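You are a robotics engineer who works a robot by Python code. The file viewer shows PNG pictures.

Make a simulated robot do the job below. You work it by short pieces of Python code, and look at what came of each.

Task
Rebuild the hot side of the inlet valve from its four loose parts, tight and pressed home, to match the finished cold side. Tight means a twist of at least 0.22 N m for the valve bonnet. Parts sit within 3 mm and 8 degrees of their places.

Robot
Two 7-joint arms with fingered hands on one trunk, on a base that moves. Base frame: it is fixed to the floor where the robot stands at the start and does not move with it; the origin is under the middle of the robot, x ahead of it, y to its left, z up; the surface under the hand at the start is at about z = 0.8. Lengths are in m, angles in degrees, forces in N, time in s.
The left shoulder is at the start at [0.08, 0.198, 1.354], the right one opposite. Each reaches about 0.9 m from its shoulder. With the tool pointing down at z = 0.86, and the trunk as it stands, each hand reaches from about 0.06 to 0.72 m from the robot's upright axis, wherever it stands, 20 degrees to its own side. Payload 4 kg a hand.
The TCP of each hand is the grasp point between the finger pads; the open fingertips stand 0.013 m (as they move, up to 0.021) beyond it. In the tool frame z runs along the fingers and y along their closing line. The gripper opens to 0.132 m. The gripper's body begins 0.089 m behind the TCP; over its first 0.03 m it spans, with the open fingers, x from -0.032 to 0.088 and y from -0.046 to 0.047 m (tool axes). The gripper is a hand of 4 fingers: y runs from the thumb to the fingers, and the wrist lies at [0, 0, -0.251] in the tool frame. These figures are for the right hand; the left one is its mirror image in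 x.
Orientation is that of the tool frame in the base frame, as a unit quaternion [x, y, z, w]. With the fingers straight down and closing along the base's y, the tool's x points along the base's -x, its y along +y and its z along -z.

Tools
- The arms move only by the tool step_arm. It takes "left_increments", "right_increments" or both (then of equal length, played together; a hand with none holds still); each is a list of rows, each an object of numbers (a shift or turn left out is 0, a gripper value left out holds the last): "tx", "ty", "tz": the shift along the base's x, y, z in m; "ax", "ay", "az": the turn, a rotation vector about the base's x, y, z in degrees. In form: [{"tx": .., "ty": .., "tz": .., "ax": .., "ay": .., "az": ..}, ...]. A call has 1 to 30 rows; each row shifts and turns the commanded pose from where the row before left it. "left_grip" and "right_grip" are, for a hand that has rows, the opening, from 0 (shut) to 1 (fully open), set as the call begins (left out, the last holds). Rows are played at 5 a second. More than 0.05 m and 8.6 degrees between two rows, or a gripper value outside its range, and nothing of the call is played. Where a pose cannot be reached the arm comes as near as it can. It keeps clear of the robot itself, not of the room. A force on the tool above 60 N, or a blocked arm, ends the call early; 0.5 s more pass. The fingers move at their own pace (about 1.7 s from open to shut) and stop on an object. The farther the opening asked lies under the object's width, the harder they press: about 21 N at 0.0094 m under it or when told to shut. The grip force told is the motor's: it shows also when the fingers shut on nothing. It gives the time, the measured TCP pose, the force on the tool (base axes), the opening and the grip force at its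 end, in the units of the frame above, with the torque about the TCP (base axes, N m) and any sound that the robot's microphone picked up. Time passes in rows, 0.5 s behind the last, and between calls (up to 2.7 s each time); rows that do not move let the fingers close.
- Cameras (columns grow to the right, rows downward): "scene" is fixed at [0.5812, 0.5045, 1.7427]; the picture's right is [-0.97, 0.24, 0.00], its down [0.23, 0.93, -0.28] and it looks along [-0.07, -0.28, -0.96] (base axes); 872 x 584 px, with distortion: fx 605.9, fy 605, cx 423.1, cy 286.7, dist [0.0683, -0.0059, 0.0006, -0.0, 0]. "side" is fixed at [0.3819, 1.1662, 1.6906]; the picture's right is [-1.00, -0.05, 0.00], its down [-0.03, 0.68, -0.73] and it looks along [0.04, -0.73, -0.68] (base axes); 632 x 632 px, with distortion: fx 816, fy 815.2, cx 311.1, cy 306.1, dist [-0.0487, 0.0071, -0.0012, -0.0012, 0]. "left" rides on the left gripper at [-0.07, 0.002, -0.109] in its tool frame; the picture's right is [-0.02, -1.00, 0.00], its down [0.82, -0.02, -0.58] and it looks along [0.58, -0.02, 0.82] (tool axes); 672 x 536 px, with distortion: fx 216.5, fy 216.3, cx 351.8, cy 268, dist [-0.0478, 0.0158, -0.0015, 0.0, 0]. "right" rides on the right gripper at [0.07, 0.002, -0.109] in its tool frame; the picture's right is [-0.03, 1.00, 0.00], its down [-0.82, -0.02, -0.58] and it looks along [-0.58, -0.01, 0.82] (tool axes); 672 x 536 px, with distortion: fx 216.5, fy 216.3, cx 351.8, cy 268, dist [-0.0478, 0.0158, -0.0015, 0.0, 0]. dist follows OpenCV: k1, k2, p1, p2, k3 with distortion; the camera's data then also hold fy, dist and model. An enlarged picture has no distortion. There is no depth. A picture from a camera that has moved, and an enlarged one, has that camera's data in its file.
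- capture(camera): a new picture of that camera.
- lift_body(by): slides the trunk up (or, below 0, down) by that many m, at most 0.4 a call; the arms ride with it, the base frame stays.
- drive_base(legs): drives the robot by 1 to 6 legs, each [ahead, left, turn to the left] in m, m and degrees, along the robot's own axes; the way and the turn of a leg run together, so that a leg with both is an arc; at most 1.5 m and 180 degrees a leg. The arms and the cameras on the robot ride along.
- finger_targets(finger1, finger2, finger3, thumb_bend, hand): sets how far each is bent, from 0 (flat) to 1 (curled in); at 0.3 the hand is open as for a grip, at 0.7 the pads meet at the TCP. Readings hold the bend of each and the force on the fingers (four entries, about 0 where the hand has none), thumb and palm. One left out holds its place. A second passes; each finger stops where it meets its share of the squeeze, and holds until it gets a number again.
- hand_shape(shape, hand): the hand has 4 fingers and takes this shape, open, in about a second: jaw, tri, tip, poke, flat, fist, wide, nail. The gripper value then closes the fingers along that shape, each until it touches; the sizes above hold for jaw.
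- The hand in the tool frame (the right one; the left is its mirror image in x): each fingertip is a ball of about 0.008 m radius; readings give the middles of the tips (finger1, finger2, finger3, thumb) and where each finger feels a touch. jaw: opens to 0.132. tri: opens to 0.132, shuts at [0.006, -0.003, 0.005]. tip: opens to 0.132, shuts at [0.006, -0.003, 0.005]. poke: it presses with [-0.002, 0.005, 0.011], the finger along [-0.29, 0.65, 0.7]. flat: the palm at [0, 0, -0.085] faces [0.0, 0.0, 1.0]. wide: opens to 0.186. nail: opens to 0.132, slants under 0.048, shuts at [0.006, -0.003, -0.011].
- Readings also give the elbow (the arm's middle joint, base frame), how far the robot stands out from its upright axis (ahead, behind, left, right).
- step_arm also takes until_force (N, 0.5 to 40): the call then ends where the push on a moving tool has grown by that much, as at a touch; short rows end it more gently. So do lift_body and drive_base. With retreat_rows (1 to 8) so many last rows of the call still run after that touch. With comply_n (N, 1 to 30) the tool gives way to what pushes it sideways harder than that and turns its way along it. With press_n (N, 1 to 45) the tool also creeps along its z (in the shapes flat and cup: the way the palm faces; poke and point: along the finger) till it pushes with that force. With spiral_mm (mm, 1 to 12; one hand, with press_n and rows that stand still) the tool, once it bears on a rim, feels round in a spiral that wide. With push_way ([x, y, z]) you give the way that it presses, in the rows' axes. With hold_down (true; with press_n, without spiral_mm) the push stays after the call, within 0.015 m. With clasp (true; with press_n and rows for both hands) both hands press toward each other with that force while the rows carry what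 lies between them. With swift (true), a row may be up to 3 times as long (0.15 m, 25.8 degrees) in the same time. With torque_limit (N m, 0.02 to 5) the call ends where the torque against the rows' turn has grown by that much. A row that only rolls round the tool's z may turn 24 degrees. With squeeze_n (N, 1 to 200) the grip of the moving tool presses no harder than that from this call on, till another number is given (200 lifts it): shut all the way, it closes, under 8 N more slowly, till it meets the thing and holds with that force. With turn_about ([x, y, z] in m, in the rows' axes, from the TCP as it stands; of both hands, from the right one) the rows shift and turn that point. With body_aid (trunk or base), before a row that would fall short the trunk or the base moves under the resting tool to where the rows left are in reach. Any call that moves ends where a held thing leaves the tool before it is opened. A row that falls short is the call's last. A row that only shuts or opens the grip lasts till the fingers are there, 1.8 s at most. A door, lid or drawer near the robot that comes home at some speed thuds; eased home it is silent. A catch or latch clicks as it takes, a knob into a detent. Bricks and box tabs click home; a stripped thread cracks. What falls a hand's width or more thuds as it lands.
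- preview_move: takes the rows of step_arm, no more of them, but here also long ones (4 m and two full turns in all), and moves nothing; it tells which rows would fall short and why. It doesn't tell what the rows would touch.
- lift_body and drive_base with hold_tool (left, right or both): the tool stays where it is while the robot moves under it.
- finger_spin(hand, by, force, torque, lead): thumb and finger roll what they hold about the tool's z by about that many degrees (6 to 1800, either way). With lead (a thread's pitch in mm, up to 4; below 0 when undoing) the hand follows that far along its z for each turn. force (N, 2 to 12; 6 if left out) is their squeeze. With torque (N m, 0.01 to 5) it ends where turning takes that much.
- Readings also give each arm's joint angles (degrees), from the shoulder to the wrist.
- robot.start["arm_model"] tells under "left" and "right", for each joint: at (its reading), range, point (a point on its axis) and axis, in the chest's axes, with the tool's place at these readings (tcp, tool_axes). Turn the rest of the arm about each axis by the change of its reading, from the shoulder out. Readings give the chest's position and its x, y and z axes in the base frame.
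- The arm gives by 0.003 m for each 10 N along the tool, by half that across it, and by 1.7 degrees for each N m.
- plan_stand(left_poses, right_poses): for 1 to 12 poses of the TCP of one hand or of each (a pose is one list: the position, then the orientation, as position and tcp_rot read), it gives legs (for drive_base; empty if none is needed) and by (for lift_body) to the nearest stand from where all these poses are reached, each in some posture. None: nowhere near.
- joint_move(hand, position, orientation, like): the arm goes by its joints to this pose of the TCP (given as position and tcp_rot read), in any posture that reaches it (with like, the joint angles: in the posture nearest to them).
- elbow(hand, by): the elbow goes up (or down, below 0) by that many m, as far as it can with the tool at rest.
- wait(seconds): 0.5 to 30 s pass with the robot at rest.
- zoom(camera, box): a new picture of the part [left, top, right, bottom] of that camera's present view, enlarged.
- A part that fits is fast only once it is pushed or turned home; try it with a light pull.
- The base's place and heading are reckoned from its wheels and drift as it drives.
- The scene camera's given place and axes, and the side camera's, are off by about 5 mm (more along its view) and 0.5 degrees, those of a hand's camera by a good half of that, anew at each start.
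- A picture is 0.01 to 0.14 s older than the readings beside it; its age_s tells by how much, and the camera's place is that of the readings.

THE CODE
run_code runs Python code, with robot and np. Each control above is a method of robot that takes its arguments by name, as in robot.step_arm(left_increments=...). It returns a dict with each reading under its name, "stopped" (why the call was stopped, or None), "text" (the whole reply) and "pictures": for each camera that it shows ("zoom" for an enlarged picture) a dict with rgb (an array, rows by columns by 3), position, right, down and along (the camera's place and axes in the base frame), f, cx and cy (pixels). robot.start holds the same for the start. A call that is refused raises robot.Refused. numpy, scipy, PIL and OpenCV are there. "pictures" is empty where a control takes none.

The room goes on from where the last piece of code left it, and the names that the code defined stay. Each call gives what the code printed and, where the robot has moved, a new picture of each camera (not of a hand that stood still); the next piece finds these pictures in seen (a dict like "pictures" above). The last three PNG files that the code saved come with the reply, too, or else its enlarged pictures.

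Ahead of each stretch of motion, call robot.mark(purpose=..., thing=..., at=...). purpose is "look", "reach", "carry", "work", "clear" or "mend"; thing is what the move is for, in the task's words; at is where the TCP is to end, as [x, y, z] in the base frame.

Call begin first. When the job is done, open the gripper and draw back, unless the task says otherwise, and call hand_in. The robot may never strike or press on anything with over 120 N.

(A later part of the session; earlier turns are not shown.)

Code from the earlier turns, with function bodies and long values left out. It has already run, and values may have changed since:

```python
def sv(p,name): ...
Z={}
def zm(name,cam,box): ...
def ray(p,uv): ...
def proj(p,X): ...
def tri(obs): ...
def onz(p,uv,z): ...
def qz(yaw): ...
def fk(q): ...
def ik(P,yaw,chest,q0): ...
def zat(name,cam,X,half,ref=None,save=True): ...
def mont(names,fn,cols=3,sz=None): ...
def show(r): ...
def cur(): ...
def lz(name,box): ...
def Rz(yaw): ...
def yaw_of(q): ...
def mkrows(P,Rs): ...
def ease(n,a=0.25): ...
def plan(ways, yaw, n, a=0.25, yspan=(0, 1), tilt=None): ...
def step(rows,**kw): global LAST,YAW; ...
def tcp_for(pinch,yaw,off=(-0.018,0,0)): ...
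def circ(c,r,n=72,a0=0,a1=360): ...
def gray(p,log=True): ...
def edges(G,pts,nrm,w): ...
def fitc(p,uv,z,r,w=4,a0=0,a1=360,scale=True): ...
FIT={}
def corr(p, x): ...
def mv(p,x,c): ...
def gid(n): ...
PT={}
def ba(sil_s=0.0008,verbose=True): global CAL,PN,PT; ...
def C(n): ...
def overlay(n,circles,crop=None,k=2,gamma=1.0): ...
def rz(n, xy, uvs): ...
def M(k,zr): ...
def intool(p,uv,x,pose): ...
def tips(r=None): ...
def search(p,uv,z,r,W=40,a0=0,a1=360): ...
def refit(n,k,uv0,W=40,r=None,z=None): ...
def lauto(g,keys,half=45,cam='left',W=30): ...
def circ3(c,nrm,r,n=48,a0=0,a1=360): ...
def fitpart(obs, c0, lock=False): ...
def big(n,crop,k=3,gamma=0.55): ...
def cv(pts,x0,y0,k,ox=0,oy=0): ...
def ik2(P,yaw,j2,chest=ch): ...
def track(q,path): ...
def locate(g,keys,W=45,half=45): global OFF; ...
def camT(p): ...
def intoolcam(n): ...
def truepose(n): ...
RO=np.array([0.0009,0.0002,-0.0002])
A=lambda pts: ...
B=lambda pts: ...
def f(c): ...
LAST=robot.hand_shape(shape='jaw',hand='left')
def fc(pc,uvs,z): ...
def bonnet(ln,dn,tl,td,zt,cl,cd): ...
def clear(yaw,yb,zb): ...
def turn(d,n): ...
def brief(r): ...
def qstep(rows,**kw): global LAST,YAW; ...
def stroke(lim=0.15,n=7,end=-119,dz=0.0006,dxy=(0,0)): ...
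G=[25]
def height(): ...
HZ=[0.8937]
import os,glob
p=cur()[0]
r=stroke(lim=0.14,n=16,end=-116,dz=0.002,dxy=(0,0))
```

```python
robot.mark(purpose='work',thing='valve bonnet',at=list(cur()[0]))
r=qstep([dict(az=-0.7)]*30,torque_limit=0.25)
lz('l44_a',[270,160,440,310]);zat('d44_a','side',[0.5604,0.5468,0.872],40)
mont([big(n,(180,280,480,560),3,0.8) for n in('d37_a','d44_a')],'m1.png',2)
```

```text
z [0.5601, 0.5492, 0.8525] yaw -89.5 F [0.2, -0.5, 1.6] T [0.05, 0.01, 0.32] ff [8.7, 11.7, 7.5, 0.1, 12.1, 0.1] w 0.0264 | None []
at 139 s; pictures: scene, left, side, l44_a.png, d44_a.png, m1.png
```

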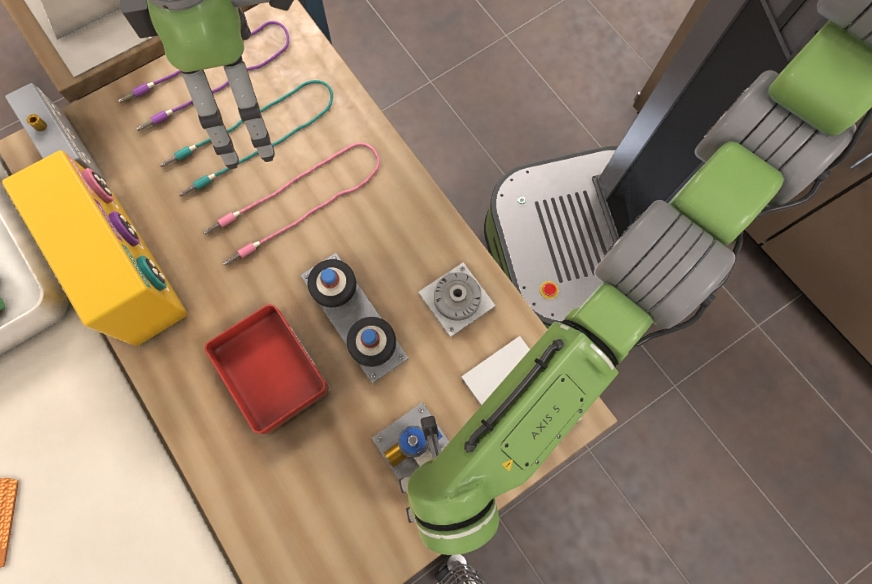

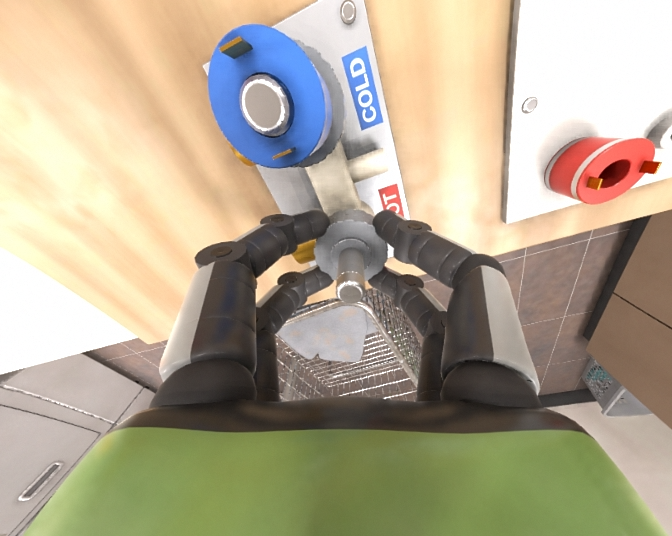

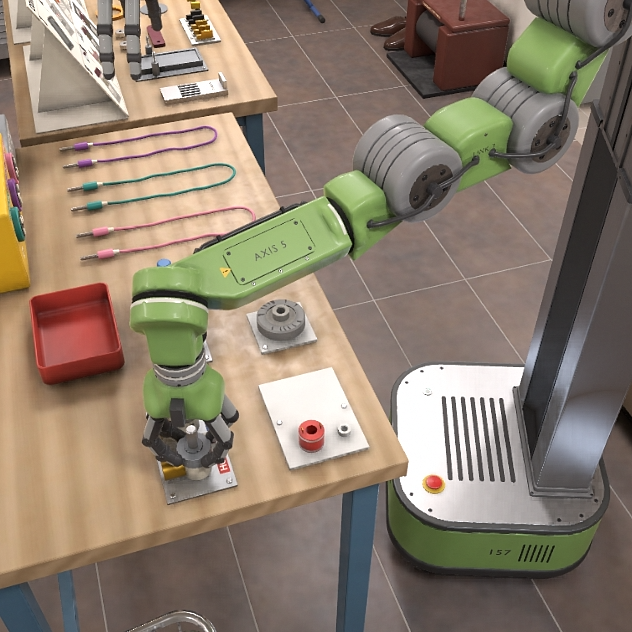

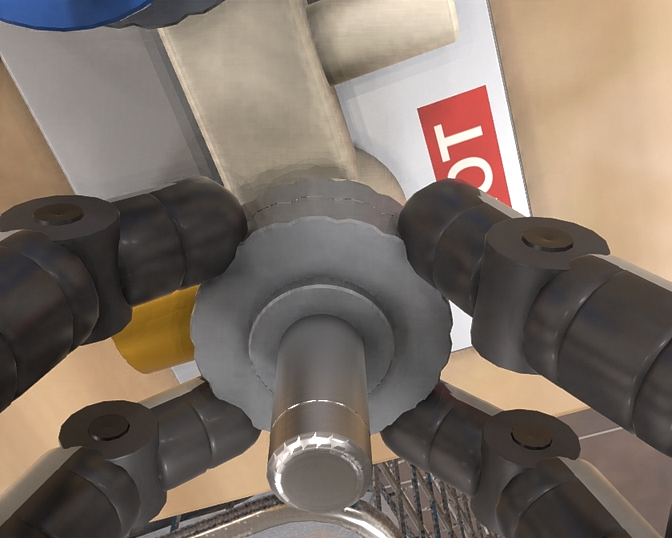

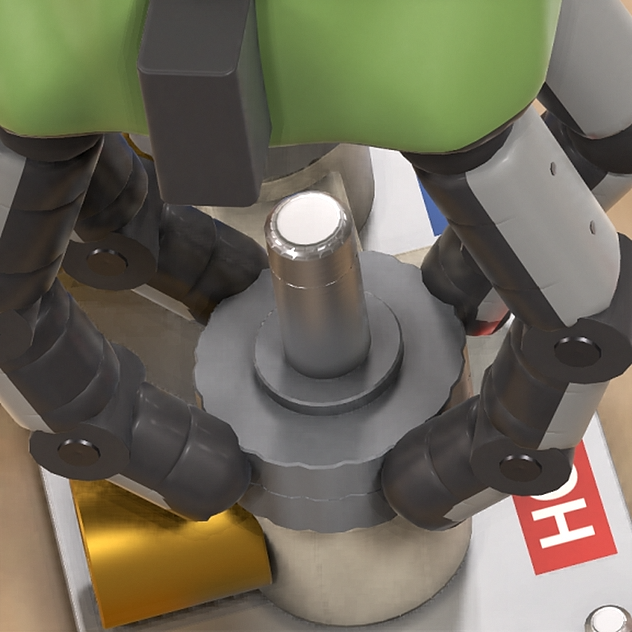

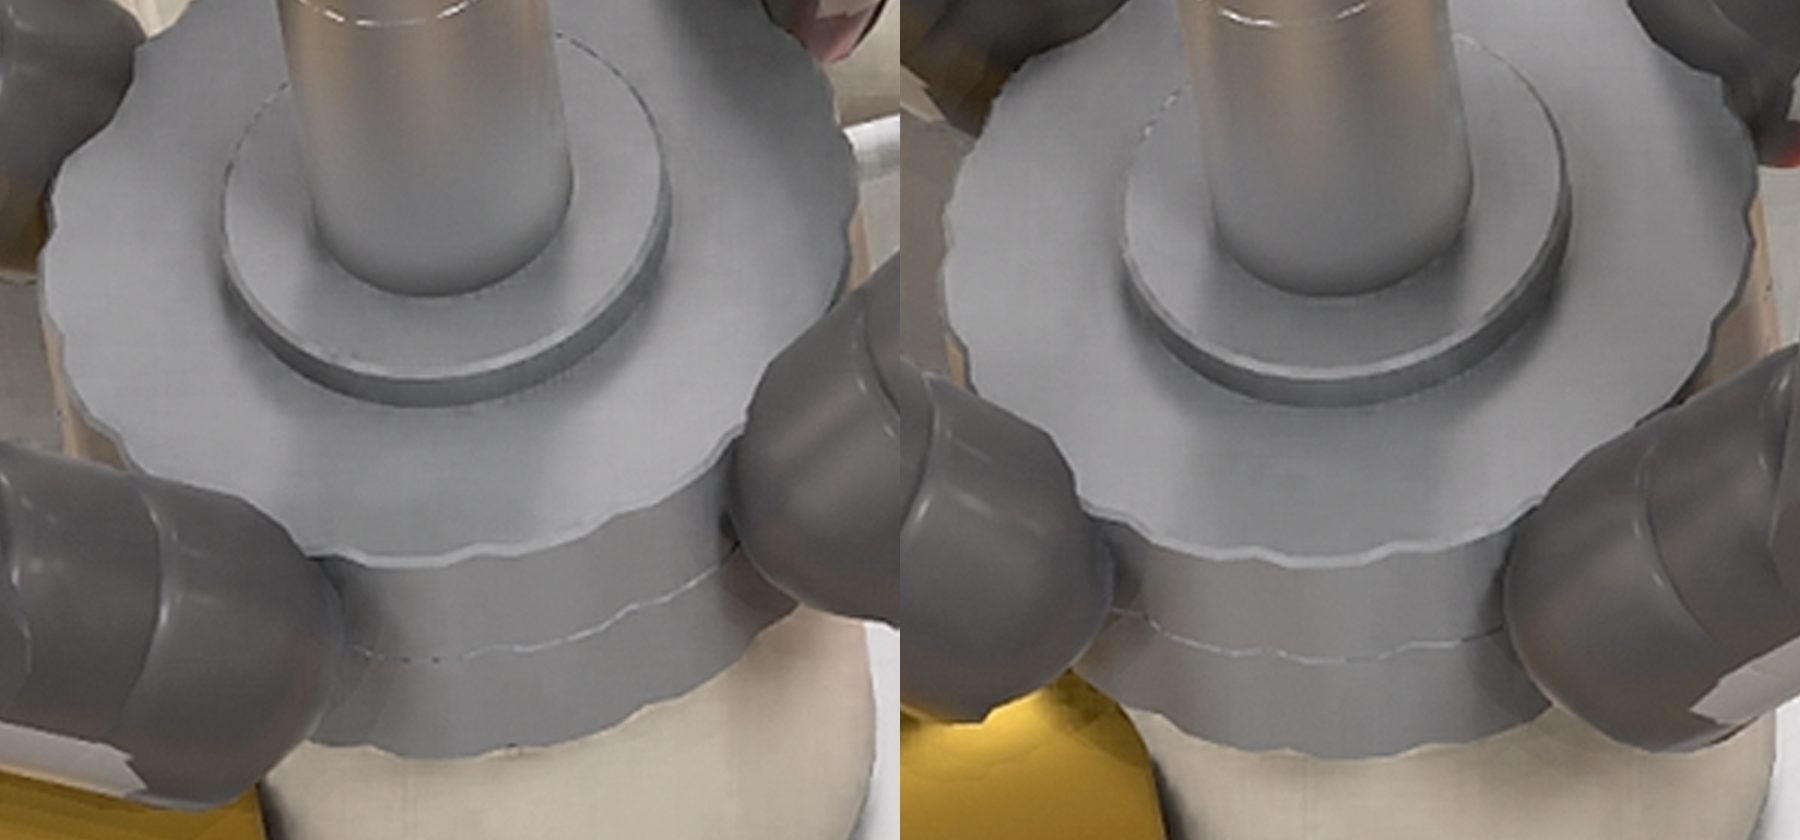

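```python
for i in range(2):
    LAST=robot.wait(seconds=0.5);print(LAST['left_ft_torque'],LAST['left_ft_force'])
```

```text
[-0.02, 0.01, 0.3] [1.0, 0.9, 1.1]
[0.05, -0.01, 0.29] [0.5, 0.7, 0.8]
at 140 s; pictures: scene, side
```

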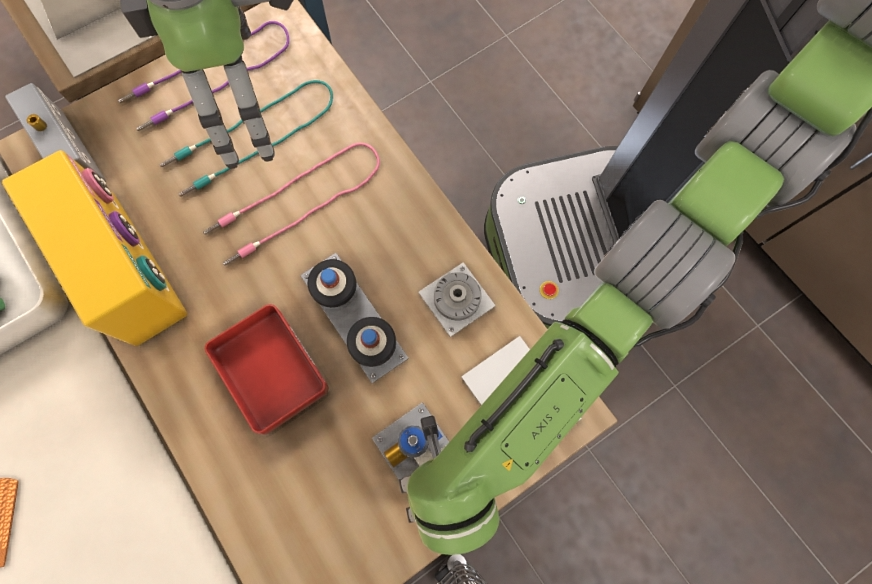

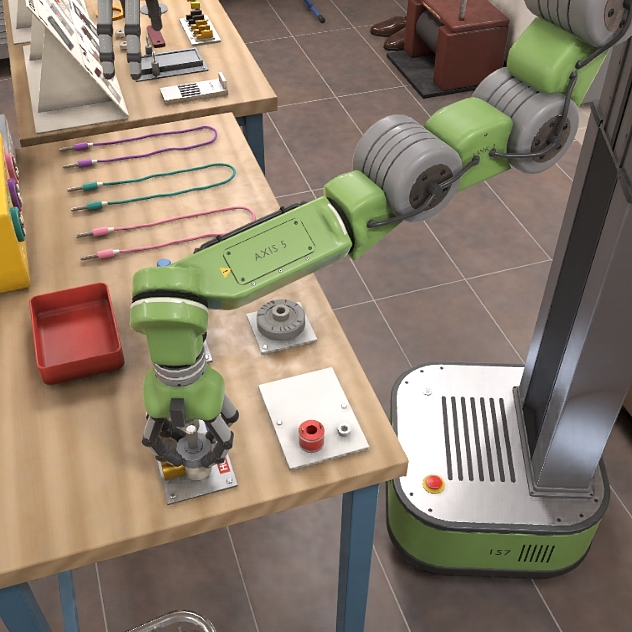

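```python
def tabdir(n,uvs,z):
    a,b=[onz(C(n),uv,z) for uv in uvs];d=b-a;return round(np.degrees(np.arctan2(d[1],d[0]))%180,1),((a+b)/2).round(4),round(np.linalg.norm(d)*1000,1)
print('cold',tabdir('s0_cold',[(387.5,198),(490,352)],0.8893),'valve axis',np.degrees(np.arctan2(*(PT['hole']-PT['cold'])[[1,0]])))
print('red',tabdir('s0_coil',[(397.5,325),(536,230)],0.8403))
zat('s45_c','scene',PT['coil'],25);zat('d45_c','side',PT['coil']-[0,0,0.01],35)
print(refit('d45_c','coil',proj(C('d45_c'),PT['coil'])[0],10)[0],PT['coil'])
qn=np.array(LAST['left_joint angles']);ch=np.array(LAST['chest position']);p0=cur()[0];print(qn)
T=np.array([0.4133,0.4992,0.8312])-RO
a=[(p0+[0,0,0.06*u],-90,ch) for u in np.linspace(0,1,4)];p1=a[-1][0]
b=[(p1+(T+[0,0,0.04]-p1)*u,-90,ch) for u in np.linspace(0,1,12)]
q=track(qn,a+b);print(q,fk(q)[2][2].round(3))
```

```text
cold (np.float64(111.1), array([0.5869, 0.4776, 0.8893]), np.float64(25.0)) valve axis 110.99831635773614
red (np.float64(19.4), array([0.4129, 0.4994, 0.8403]), np.float64(25.2))
d45_c shift px [ 0.3 -0.3] r 7.48 e 0.24 at [0.4132 0.4992 0.8337]
[309.73   223.5609] [0.4133 0.4992 0.8337]
[  34.4   24.1   50.5   10.3   32.7 -102.5   -1.8]
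[  40.  -28.   93.   27.   37. -113.   -3.] [ 0.016  0.145 -0.148]
at 140 s; pictures: s45_c.png, d45_c.png
```

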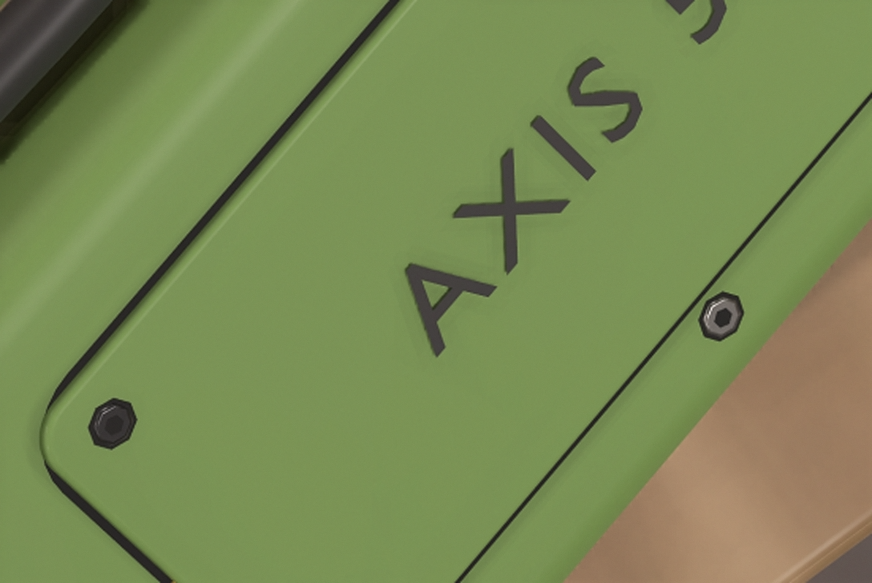

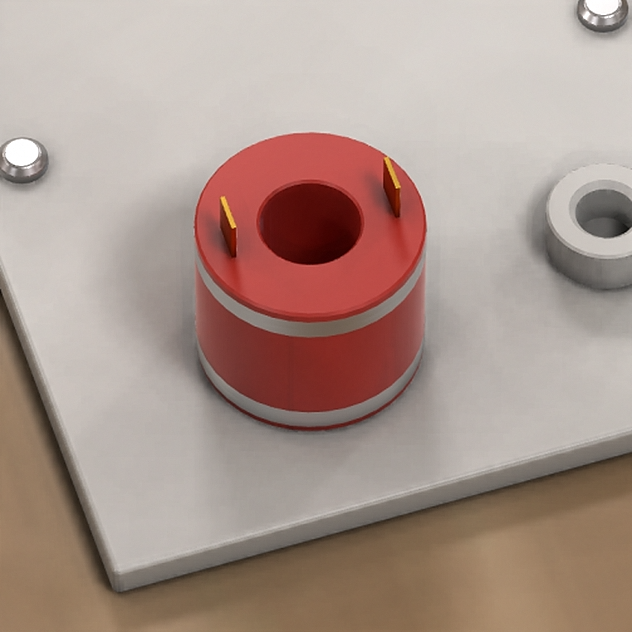

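```python
p0=cur()[0]
T=np.array([0.4133,0.4992,0.8312])-RO
robot.mark(purpose='clear',thing='valve bonnet',at=list(p0+[0,0,0.055]))
rows=[{}]+plan([p0+[0,0,0.075],T+[0.03,0.01,0.07],T+[0,0,0.045],T+[0,0,0.002]],0,20,a=0.22,yspan=(0.22,0.85))
print(max(abs(x.get('az',0)) for x in rows),np.cumsum([[x.get(k,0) for k in('tx','ty','tz')] for x in rows],0)[3:9]+p0)
print(robot.preview_move(left_increments=rows)['text'])
```

```text
8.628906041808499 [[0.5601 0.5491 0.8733]
 [0.5597 0.549  0.8874]
 [0.5567 0.5479 0.9027]
 [0.5472 0.5447 0.9141]
 [0.5328 0.5398 0.9178]
 [0.5179 0.5347 0.9173]]
every row is in reach
left fingertips at the last pose, as now bent (base frame): [[0.429, 0.517, 0.829], [0.393, 0.516, 0.829], [0.393, 0.479, 0.829], [0.43, 0.478, 0.829]]
at 140 s; pictures: scene, side
```

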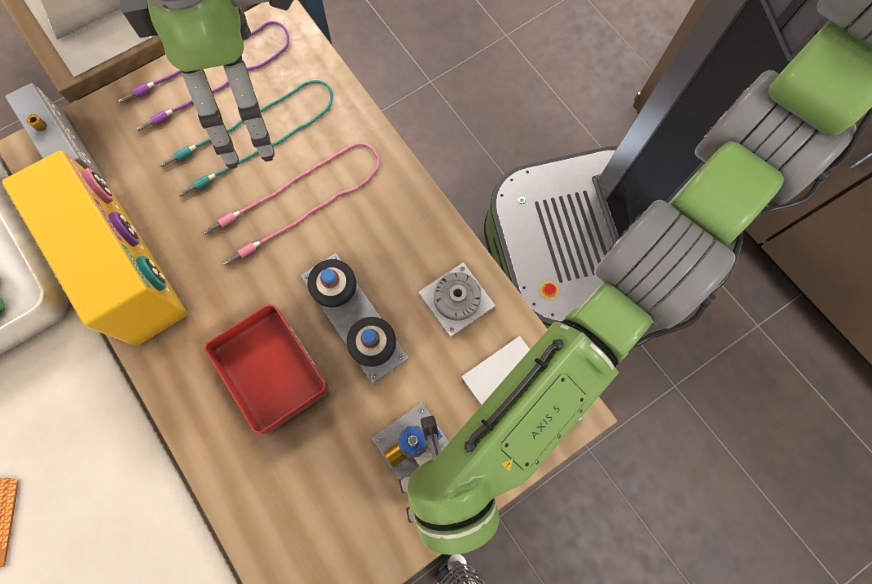

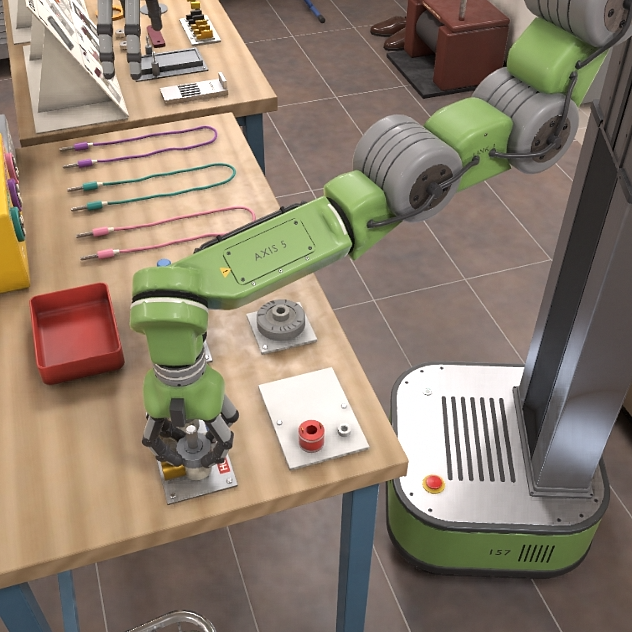

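```python
r=qstep([{},dict(tz=0.003),dict(tz=0.008)],left_grip=0.31)
p0=cur()[0]
rows=plan([[p0[0],p0[1],0.927],T+[0.03,0.01,0.07],T+[0,0,0.045],T+[0,0,0.002]],0,20,a=0.2,yspan=(0.18,0.86))
print(max(abs(x.get('az',0)) for x in rows))
robot.mark(purpose='reach',thing='coil',at=list(T))
r=step(rows+[{}])
lz('l46_a',[290,200,410,296]);print(tips())
PN[46]=np.zeros(6)
uv,_=refit('l46_a','coil',proj(C('l46_a'),PT['coil'])[0],30)
zc=cur()[0][2]-0.0002-PT['coil'][2]
print('coil in tool',onz(intoolcam('l46_a'),uv,zc))
zat('d46_h','side',[0.5604,0.5468,0.86],55,seen['side'])
```

```text
z [0.5588, 0.5483, 0.8633] yaw -90.2 F [-0.4, -0.6, 0.5] T [0.0, -0.03, 0.02] ff [0.0, 0.0, 0.0, 0.0, 0.1, 0.0] w 0.0426 | None []
7.892337870031409
stopped: None
t: 145.8
left_position: [0.4114, 0.499, 0.8333]
left_tcp_rot: [0.0, 1.0, 0.0, -0.004]
left_ft_force: [0.6, 0.5, 1.4]
left_ft_torque: [0.02, -0.01, 0.02]
left_gripper_width: 0.0426
left_finger_force: 0.1
left_shape: jaw
left_bend: [0.58, 0.58, 0.58, 0.57]
left_finger forces: [0.0, 0.0, 0.0, 0.1, 0.0, 0.0]
left_fingertips: [[-0.0177, 0.029, 0.0049], [0.0179, 0.0285, 0.005], [0.0185, -0.0282, 0.0053], [-0.0183, -0.0294, 0.0048]]
left_joint angles: [39.9, -26.3, 91.0, 21.6, 32.7, -104.6, 83.3]
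left_elbow: [0.18, 0.3037, 1.1412]
left joints allow a turn about the tool's z of: [270.0, -90.0]
trunk travel left (down, up): [-0.741, 0.099]
robot x, y, heading: [0.0262, 0.0469, -0.7]
chest position: [0.0292, 0.0495, 1.332]
stops so far: 3
yaw -0.0
[[0.4291 0.528  0.8283]
 [0.3935 0.5275 0.8284]
 [0.3929 0.4708 0.8281]
 [0.4297 0.4696 0.8284]]
l46_a shift px [-9.3 17.7] r 7.5 e 0.22 at [0.411  0.5002 0.8337]
coil in tool [-0.0002  0.0004 -0.0006]
at 146 s; pictures: scene, left, side, l46_a.png, d46_h.png
```

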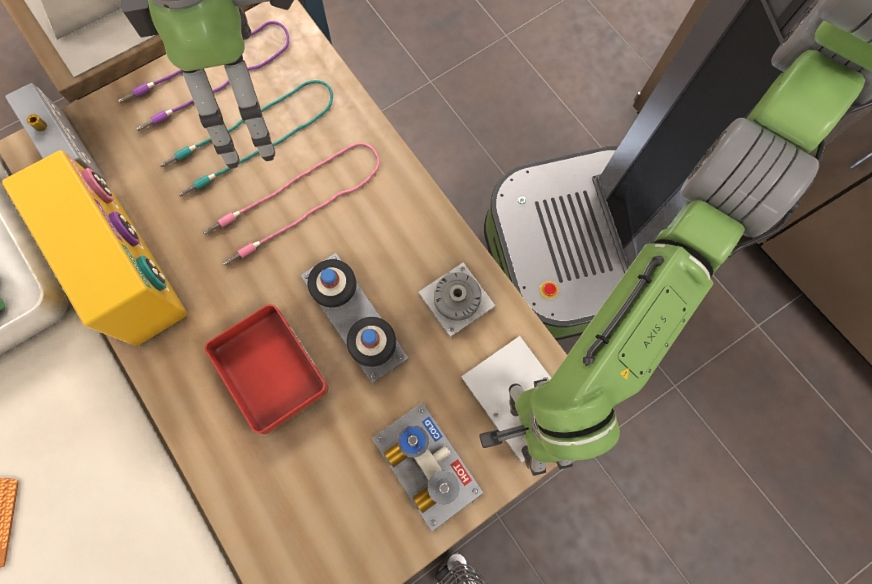

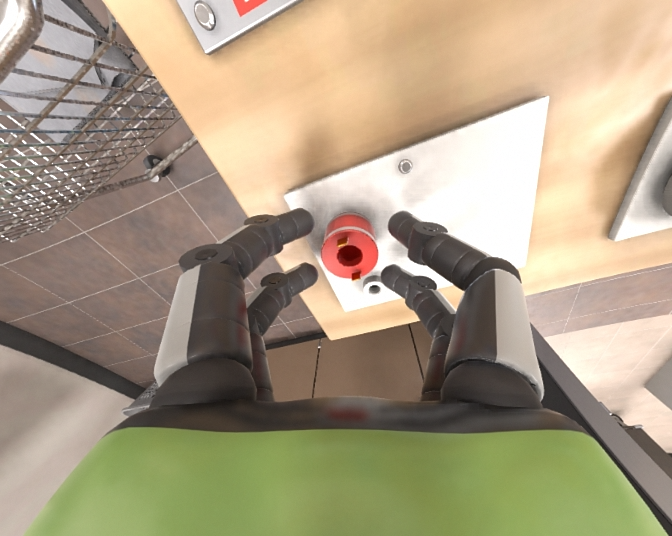

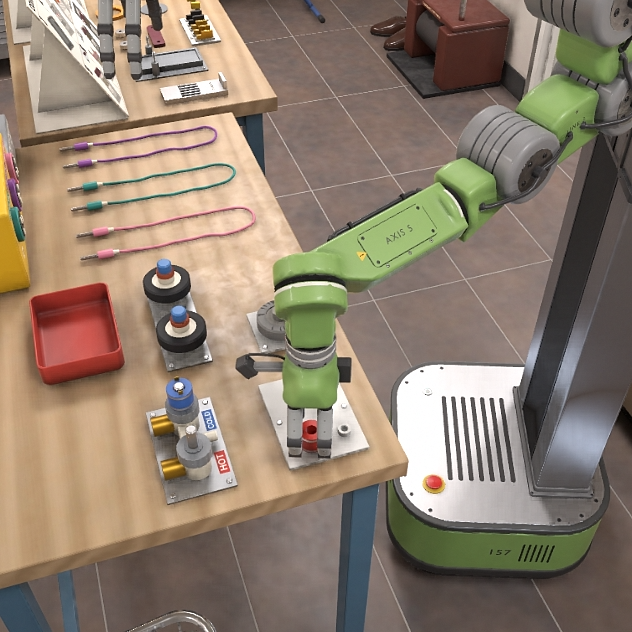

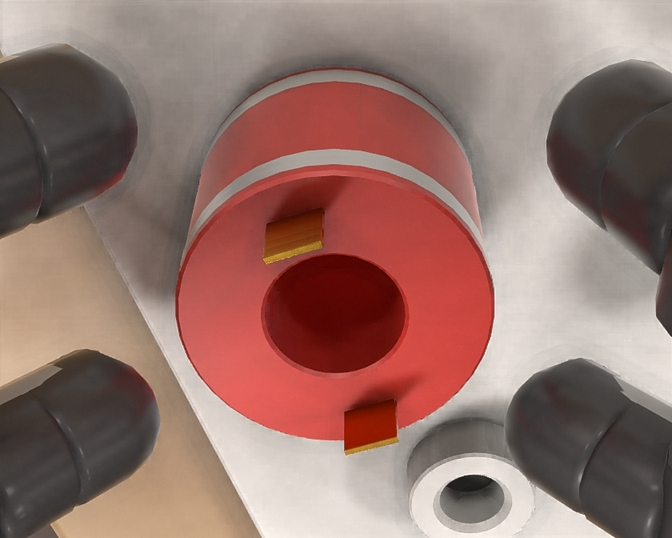

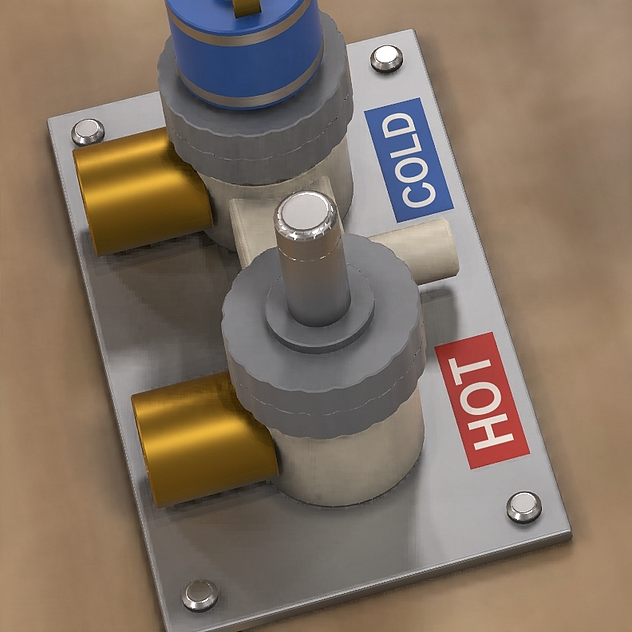

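```python
zat('s46_h','scene',[0.5604,0.5468,0.887],25,seen['scene'],False);zat('d46_t','side',[0.5604,0.5468,0.887],35,seen['side'],False)
X=np.array([0.5604,0.5466,0.8875])
tt=tri([(C(n),refit(n,'bon2',proj(C(n),X)[0],10,z=X[2])[0]) for n in('s46_h','d46_t')]);print('hot tube top',tt);PT['tube']=tt[0]
print('cold tube top, same cameras',tri([(C(n),FIT[n]['cold']) for n in('s0_cold','d0_cold')]))
r=step([{},{},{}],left_grip=0.0,squeeze_n=12)
lz('l47_a',[290,200,410,296])
```

```text
s46_h shift px [-1.4  1.4] r 5.09 e 0.48 at [0.5606 0.5467 0.8875]
d46_t shift px [-0.5 -1.2] r 5.17 e 0.27 at [0.5605 0.5464 0.8875]
hot tube top (array([0.5605, 0.5467, 0.8878]), [np.float64(0.1), np.float64(0.1)])
cold tube top, same cameras (array([0.587 , 0.4775, 0.8886]), [np.float64(0.0), np.float64(0.0)])
stopped: None
t: 147.8
left_position: [0.4118, 0.4989, 0.8332]
left_tcp_rot: [0.001, 1.0, 0.0, -0.004]
left_ft_force: [0.4, -0.3, -0.3]
left_mean force: [0.11, 0.1, 0.1]
left_ft_torque: [0.04, 0.02, -0.01]
left_gripper_width: 0.013
left_finger_force: 12.1
left_shape: jaw
left_bend: [0.69, 0.69, 0.68, 0.66]
left_finger forces: [12.4, 8.0, 12.2, 0.1, 6.9, 0.1]
left_fingertips: [[-0.018, 0.0115, 0.0039], [0.0178, 0.0129, 0.0033], [0.0176, -0.0111, 0.0043], [-0.0189, -0.0113, 0.004]]
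left_touch: [[-0.0139, 0.0089, 0.0054], [0.0137, 0.0094, 0.003], [0.0135, -0.0087, 0.0037], [-0.0139, -0.009, 0.0039]]
left_joint angles: [39.9, -26.3, 91.0, 21.6, 32.7, -104.5, 83.2]
left_elbow: [0.18, 0.3037, 1.1412]
left joints allow a turn about the tool's z of: [270.0, -90.0]
trunk travel left (down, up): [-0.741, 0.099]
robot x, y, heading: [0.0262, 0.0469, -0.7]
chest position: [0.0294, 0.0496, 1.3319]
stops so far: 3
yaw -0.11
at 148 s; pictures: scene, left, side, l47_a.png
```

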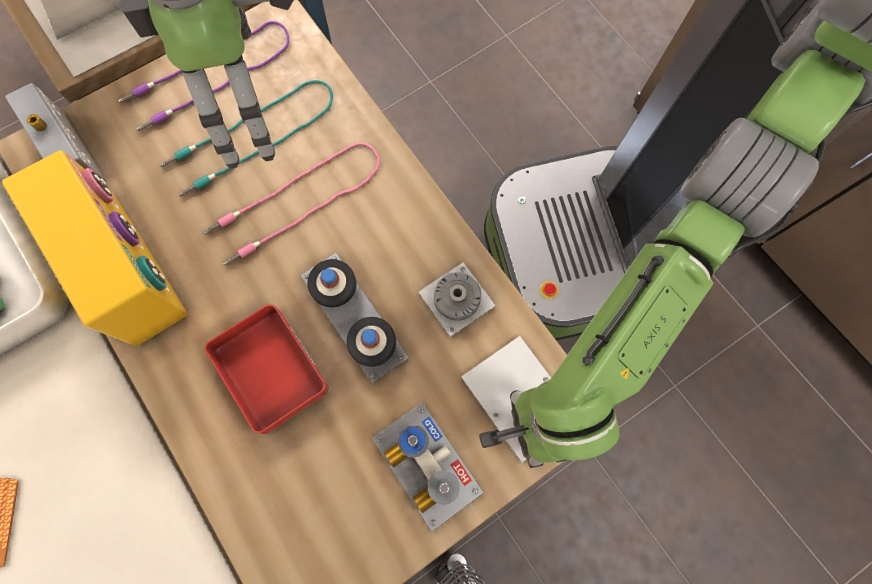

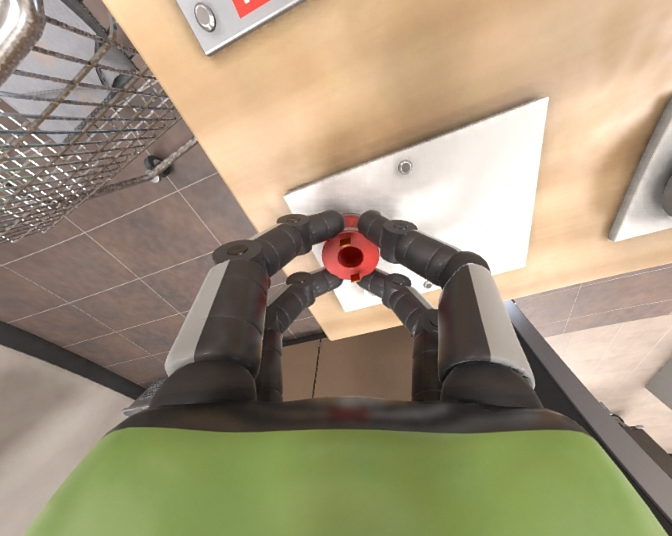

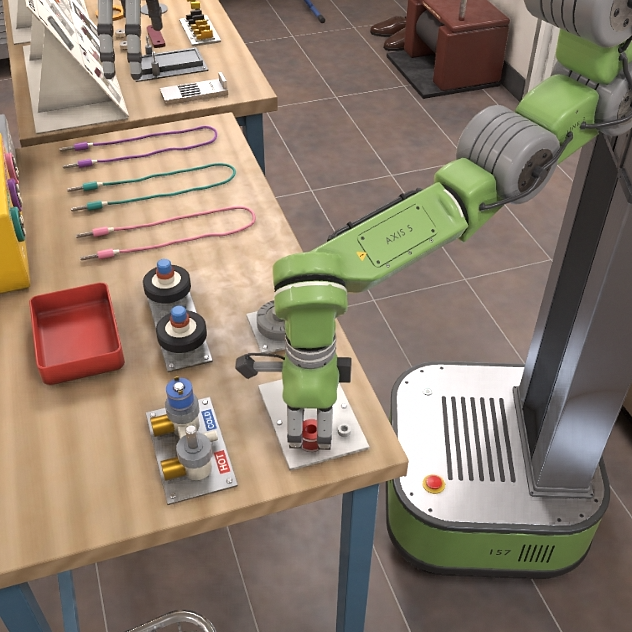

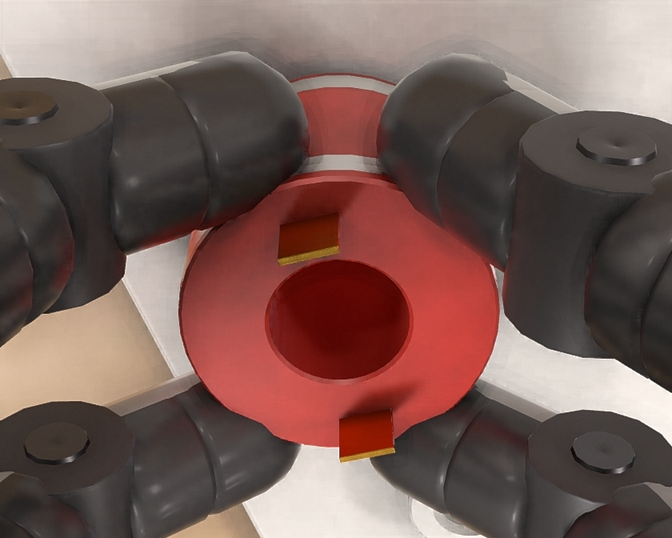

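```python
def tabtool(n,uvs,z=-0.0072):
    a,b=[onz(intoolcam(n),uv,z) for uv in uvs];d=Rz(0).apply(b-a);return np.degrees(np.arctan2(d[1],d[0]))%180,(a+b)/2,np.linalg.norm(d)
print('before',tabtool('l46_a',[(293,255),(371,448)]));ta=tabtool('l47_a',[(308.5,257),(367.5,454)]);print('now',ta)
yw=111.1-180-ta[0];print(yw)
p0=cur()[0]
T=np.array([PT['tube'][0],PT['tube'][1],0.9235])-Rz(yw).apply([0.0005,0.0,0])-[0.0016,-0.0003,0]
rows=plan([p0+[0,0,0.04],p0+[0.05,0.02,0.095],T+[-0.03,-0.01,0.008],T],yw,17,a=0.25,yspan=(0.08,0.9))
print(max(abs(x.get('az',0)) for x in rows))
robot.mark(purpose='carry',thing='coil',at=list(T))
r=step(rows+[{}])
lz('l48_a',[290,190,410,286])
zat('d48_a','side',[0.5604,0.5468,0.90],50,seen['side'])
```

```text
before (np.float64(19.58695726073654), array([ 0.0007,  0.0003, -0.0072]), np.float64(0.02504762488454092))
now (np.float64(15.105539808449095), array([ 0.0012, -0.0002, -0.0072]), np.float64(0.02512019551626445))
-84.0055398084491
7.542071592927555
stopped: None
t: 151.5
left_position: [0.5593, 0.5471, 0.9243]
left_tcp_rot: [0.669, 0.744, -0.003, 0.001]
left_ft_force: [0.1, 0.3, -0.4]
left_ft_torque: [-0.02, -0.03, -0.02]
left_gripper_width: 0.0129
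left_finger_force: 12.0
left_shape: jaw
left_bend: [0.69, 0.69, 0.68, 0.66]
left_finger forces: [13.6, 9.1, 13.1, 0.1, 7.4, 0.1]
left_fingertips: [[-0.018, 0.0115, 0.0039], [0.0182, 0.0106, 0.0031], [0.0176, -0.0111, 0.0043], [-0.0189, -0.0113, 0.004]]
left_touch: [[-0.0142, 0.0082, 0.0044], [0.0147, 0.0092, 0.0027], [0.014, -0.0095, 0.004], [-0.0142, -0.008, 0.0032]]
left_joint angles: [34.1, 21.6, 59.7, 13.9, 39.5, -117.1, 11.6]
left_elbow: [0.301, 0.3751, 1.1853]
left joints allow a turn about the tool's z of: [200.0, -160.0]
trunk travel left (down, up): [-0.741, 0.099]
robot x, y, heading: [0.0262, 0.0469, -0.7]
chest position: [0.0321, 0.0509, 1.3319]
stops so far: 3
yaw -83.92
at 152 s; pictures: scene, left, side, l48_a.png, d48_a.png
```

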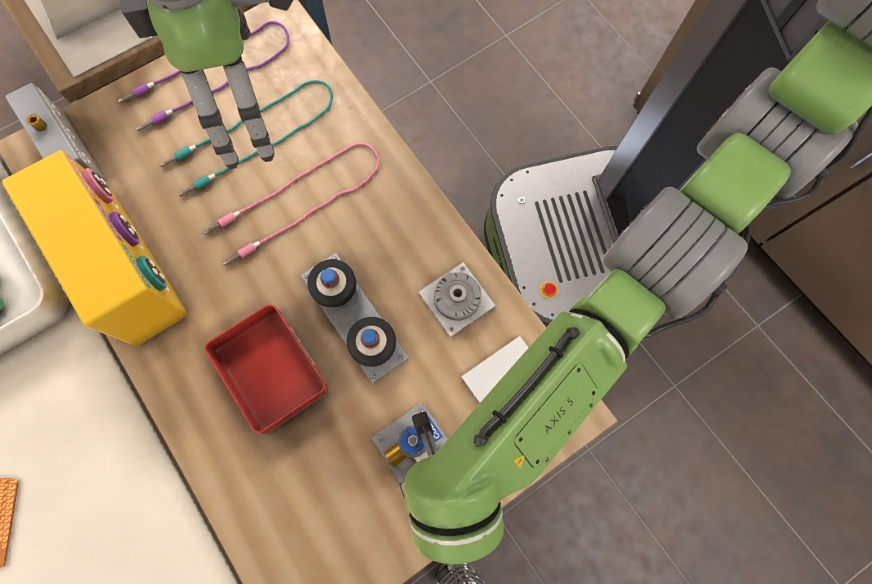

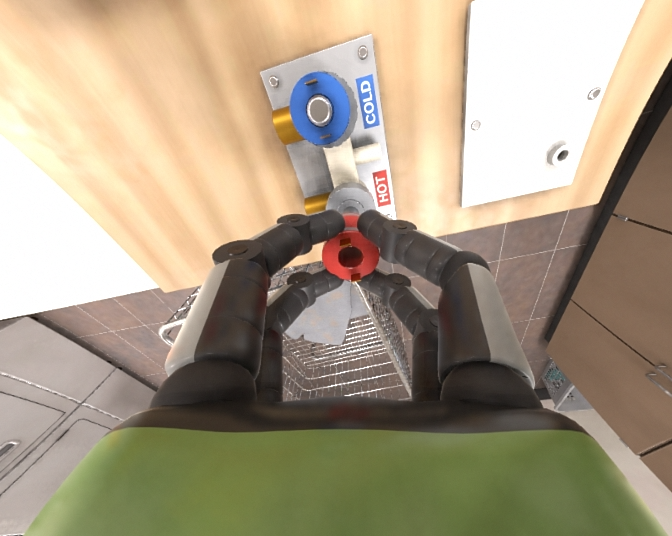

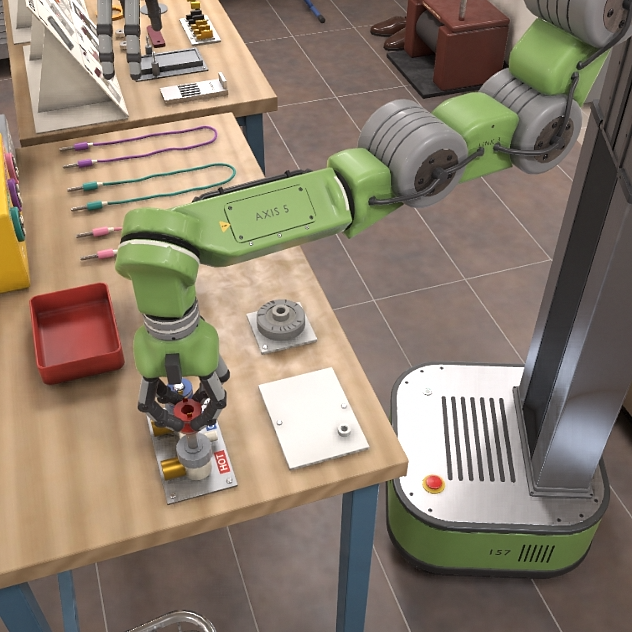

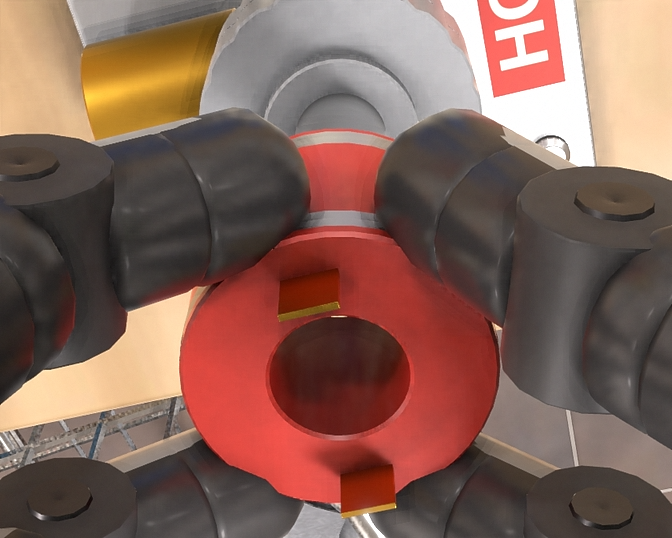

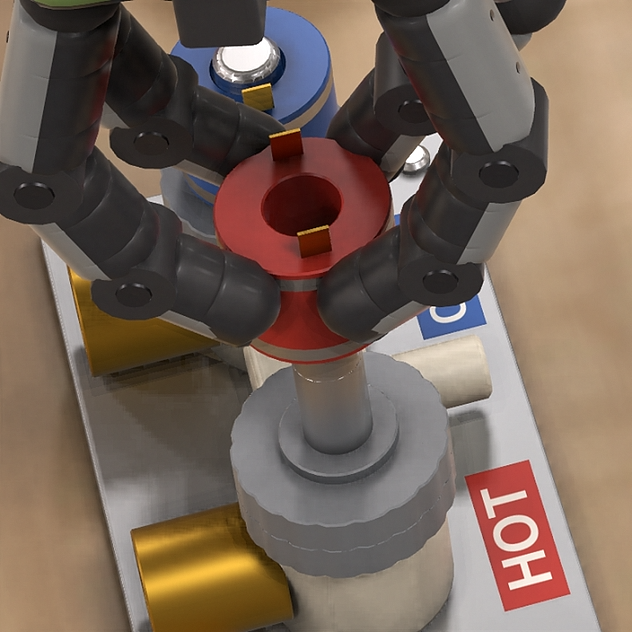

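```python
OFF=np.zeros(6);x=locate(48,['v1','v2','cold','r2','r1'],W=45)
ul=refit('l48_a','coil',np.array([339,376.]),8,z=0.925)[0];ud=refit('d48_a','coil',np.array([302,206.]),6,z=0.925)[0]
ct,e=tri([(C('l48_a'),ul),(C('d48_a'),ud)]);print('coil top',ct,e)
# the bottom edge, against the same edge seen when the coil stood on the plate
zb=ct[2]-0.0271
for n,uvs in(('l48_a',[(343,129),(310,132),(380,135)]),('d48_a',[(320,365),(290,363),(265,355),(350,355)])):
    print(n,[round((np.linalg.norm(onz(C(n),uv,zb)[:2]-ct[:2]))*1000,1) for uv in uvs])
print('stood',[round((np.linalg.norm(onz(C('d45_c'),uv,PT['coil'][2]-0.0271)[:2]-PT['coil'][:2]))*1000,1) for uv in[(312,431),(260,422),(370,419),(215,385)]])
a,b=[onz(C('l48_a'),uv,ct[2]+0.0066) for uv in[(310,313),(369,511)]];d=b-a;print('tabs',np.degrees(np.arctan2(d[1],d[0])))
print('need',(PT['tube'][:2]-ct[:2])*1000)
mont([overlay('l48_a',[((ct[0],ct[1],zb),0.017),(ct,0.017)],(170,100,510,520),2),overlay('d48_a',[((ct[0],ct[1],zb),0.017),(ct,0.017)],(190,110,430,390),3)],'m2.png',2)
```

```text
l48_v1 shift px [7.4 7.2] r 2.73 e 0.46 at [0.5647 0.4358 0.8067]
l48_v2 shift px [8.2 7.5] r 2.74 e 0.39 at [0.6338 0.4626 0.8067]
l48_cold shift px [12.3 16.4] r 5.21 e 0.5 at [0.5858 0.4785 0.8885]
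l48_r2 shift px [2.5 6.8] r 2.75 e 0.47 at [0.458  0.4689 0.809 ]
l48_r1 shift px [3.7 4.9] r 2.63 e 0.51 at [0.37   0.4349 0.8089]
l48_v1 shift px [ 0.3 -1.2] r 2.73 e 0.41 at [0.5657 0.4352 0.8067]
l48_v2 shift px [1.2 0.3] r 2.64 e 0.69 at [0.6347 0.4619 0.8067]
l48_cold shift px [0.4 1.2] r 5.21 e 0.46 at [0.587  0.4775 0.8885]
l48_r2 shift px [-2.1  1.2] r 2.75 e 0.49 at [0.459  0.4683 0.809 ]
l48_r1 shift px [ 0.4 -0.8] r 2.64 e 0.52 at [0.3709 0.4344 0.8089]
hand is really at reading + [ 1.28 -1.1   0.34] mm, turn [ 0.2   0.04 -0.07] res px [-0.2  1.7 -0.7  0.4 -0.3 -1.1  2.1 -1.1 -0.3  0.6]
l48_a shift px [0.3 1.2] r 7.44 e 0.24 at [0.5607 0.5462 0.925 ]
d48_a shift px [-0.3 -0.6] r 7.51 e 0.25 at [0.5605 0.5467 0.925 ]
coil top [0.5606 0.5464 0.9246] [np.float64(0.1), np.float64(0.1)]
l48_a [np.float64(17.0), np.float64(17.0), np.float64(17.0)]
d48_a [np.float64(17.5), np.float64(17.1), np.float64(17.0), np.float64(17.0)]
stood [np.float64(17.2), np.float64(17.2), np.float64(17.5), np.float64(16.6)]
tabs 111.27854380967518
need [-0.1016  0.2318]
at 152 s; pictures: m1.png, m2.png
```

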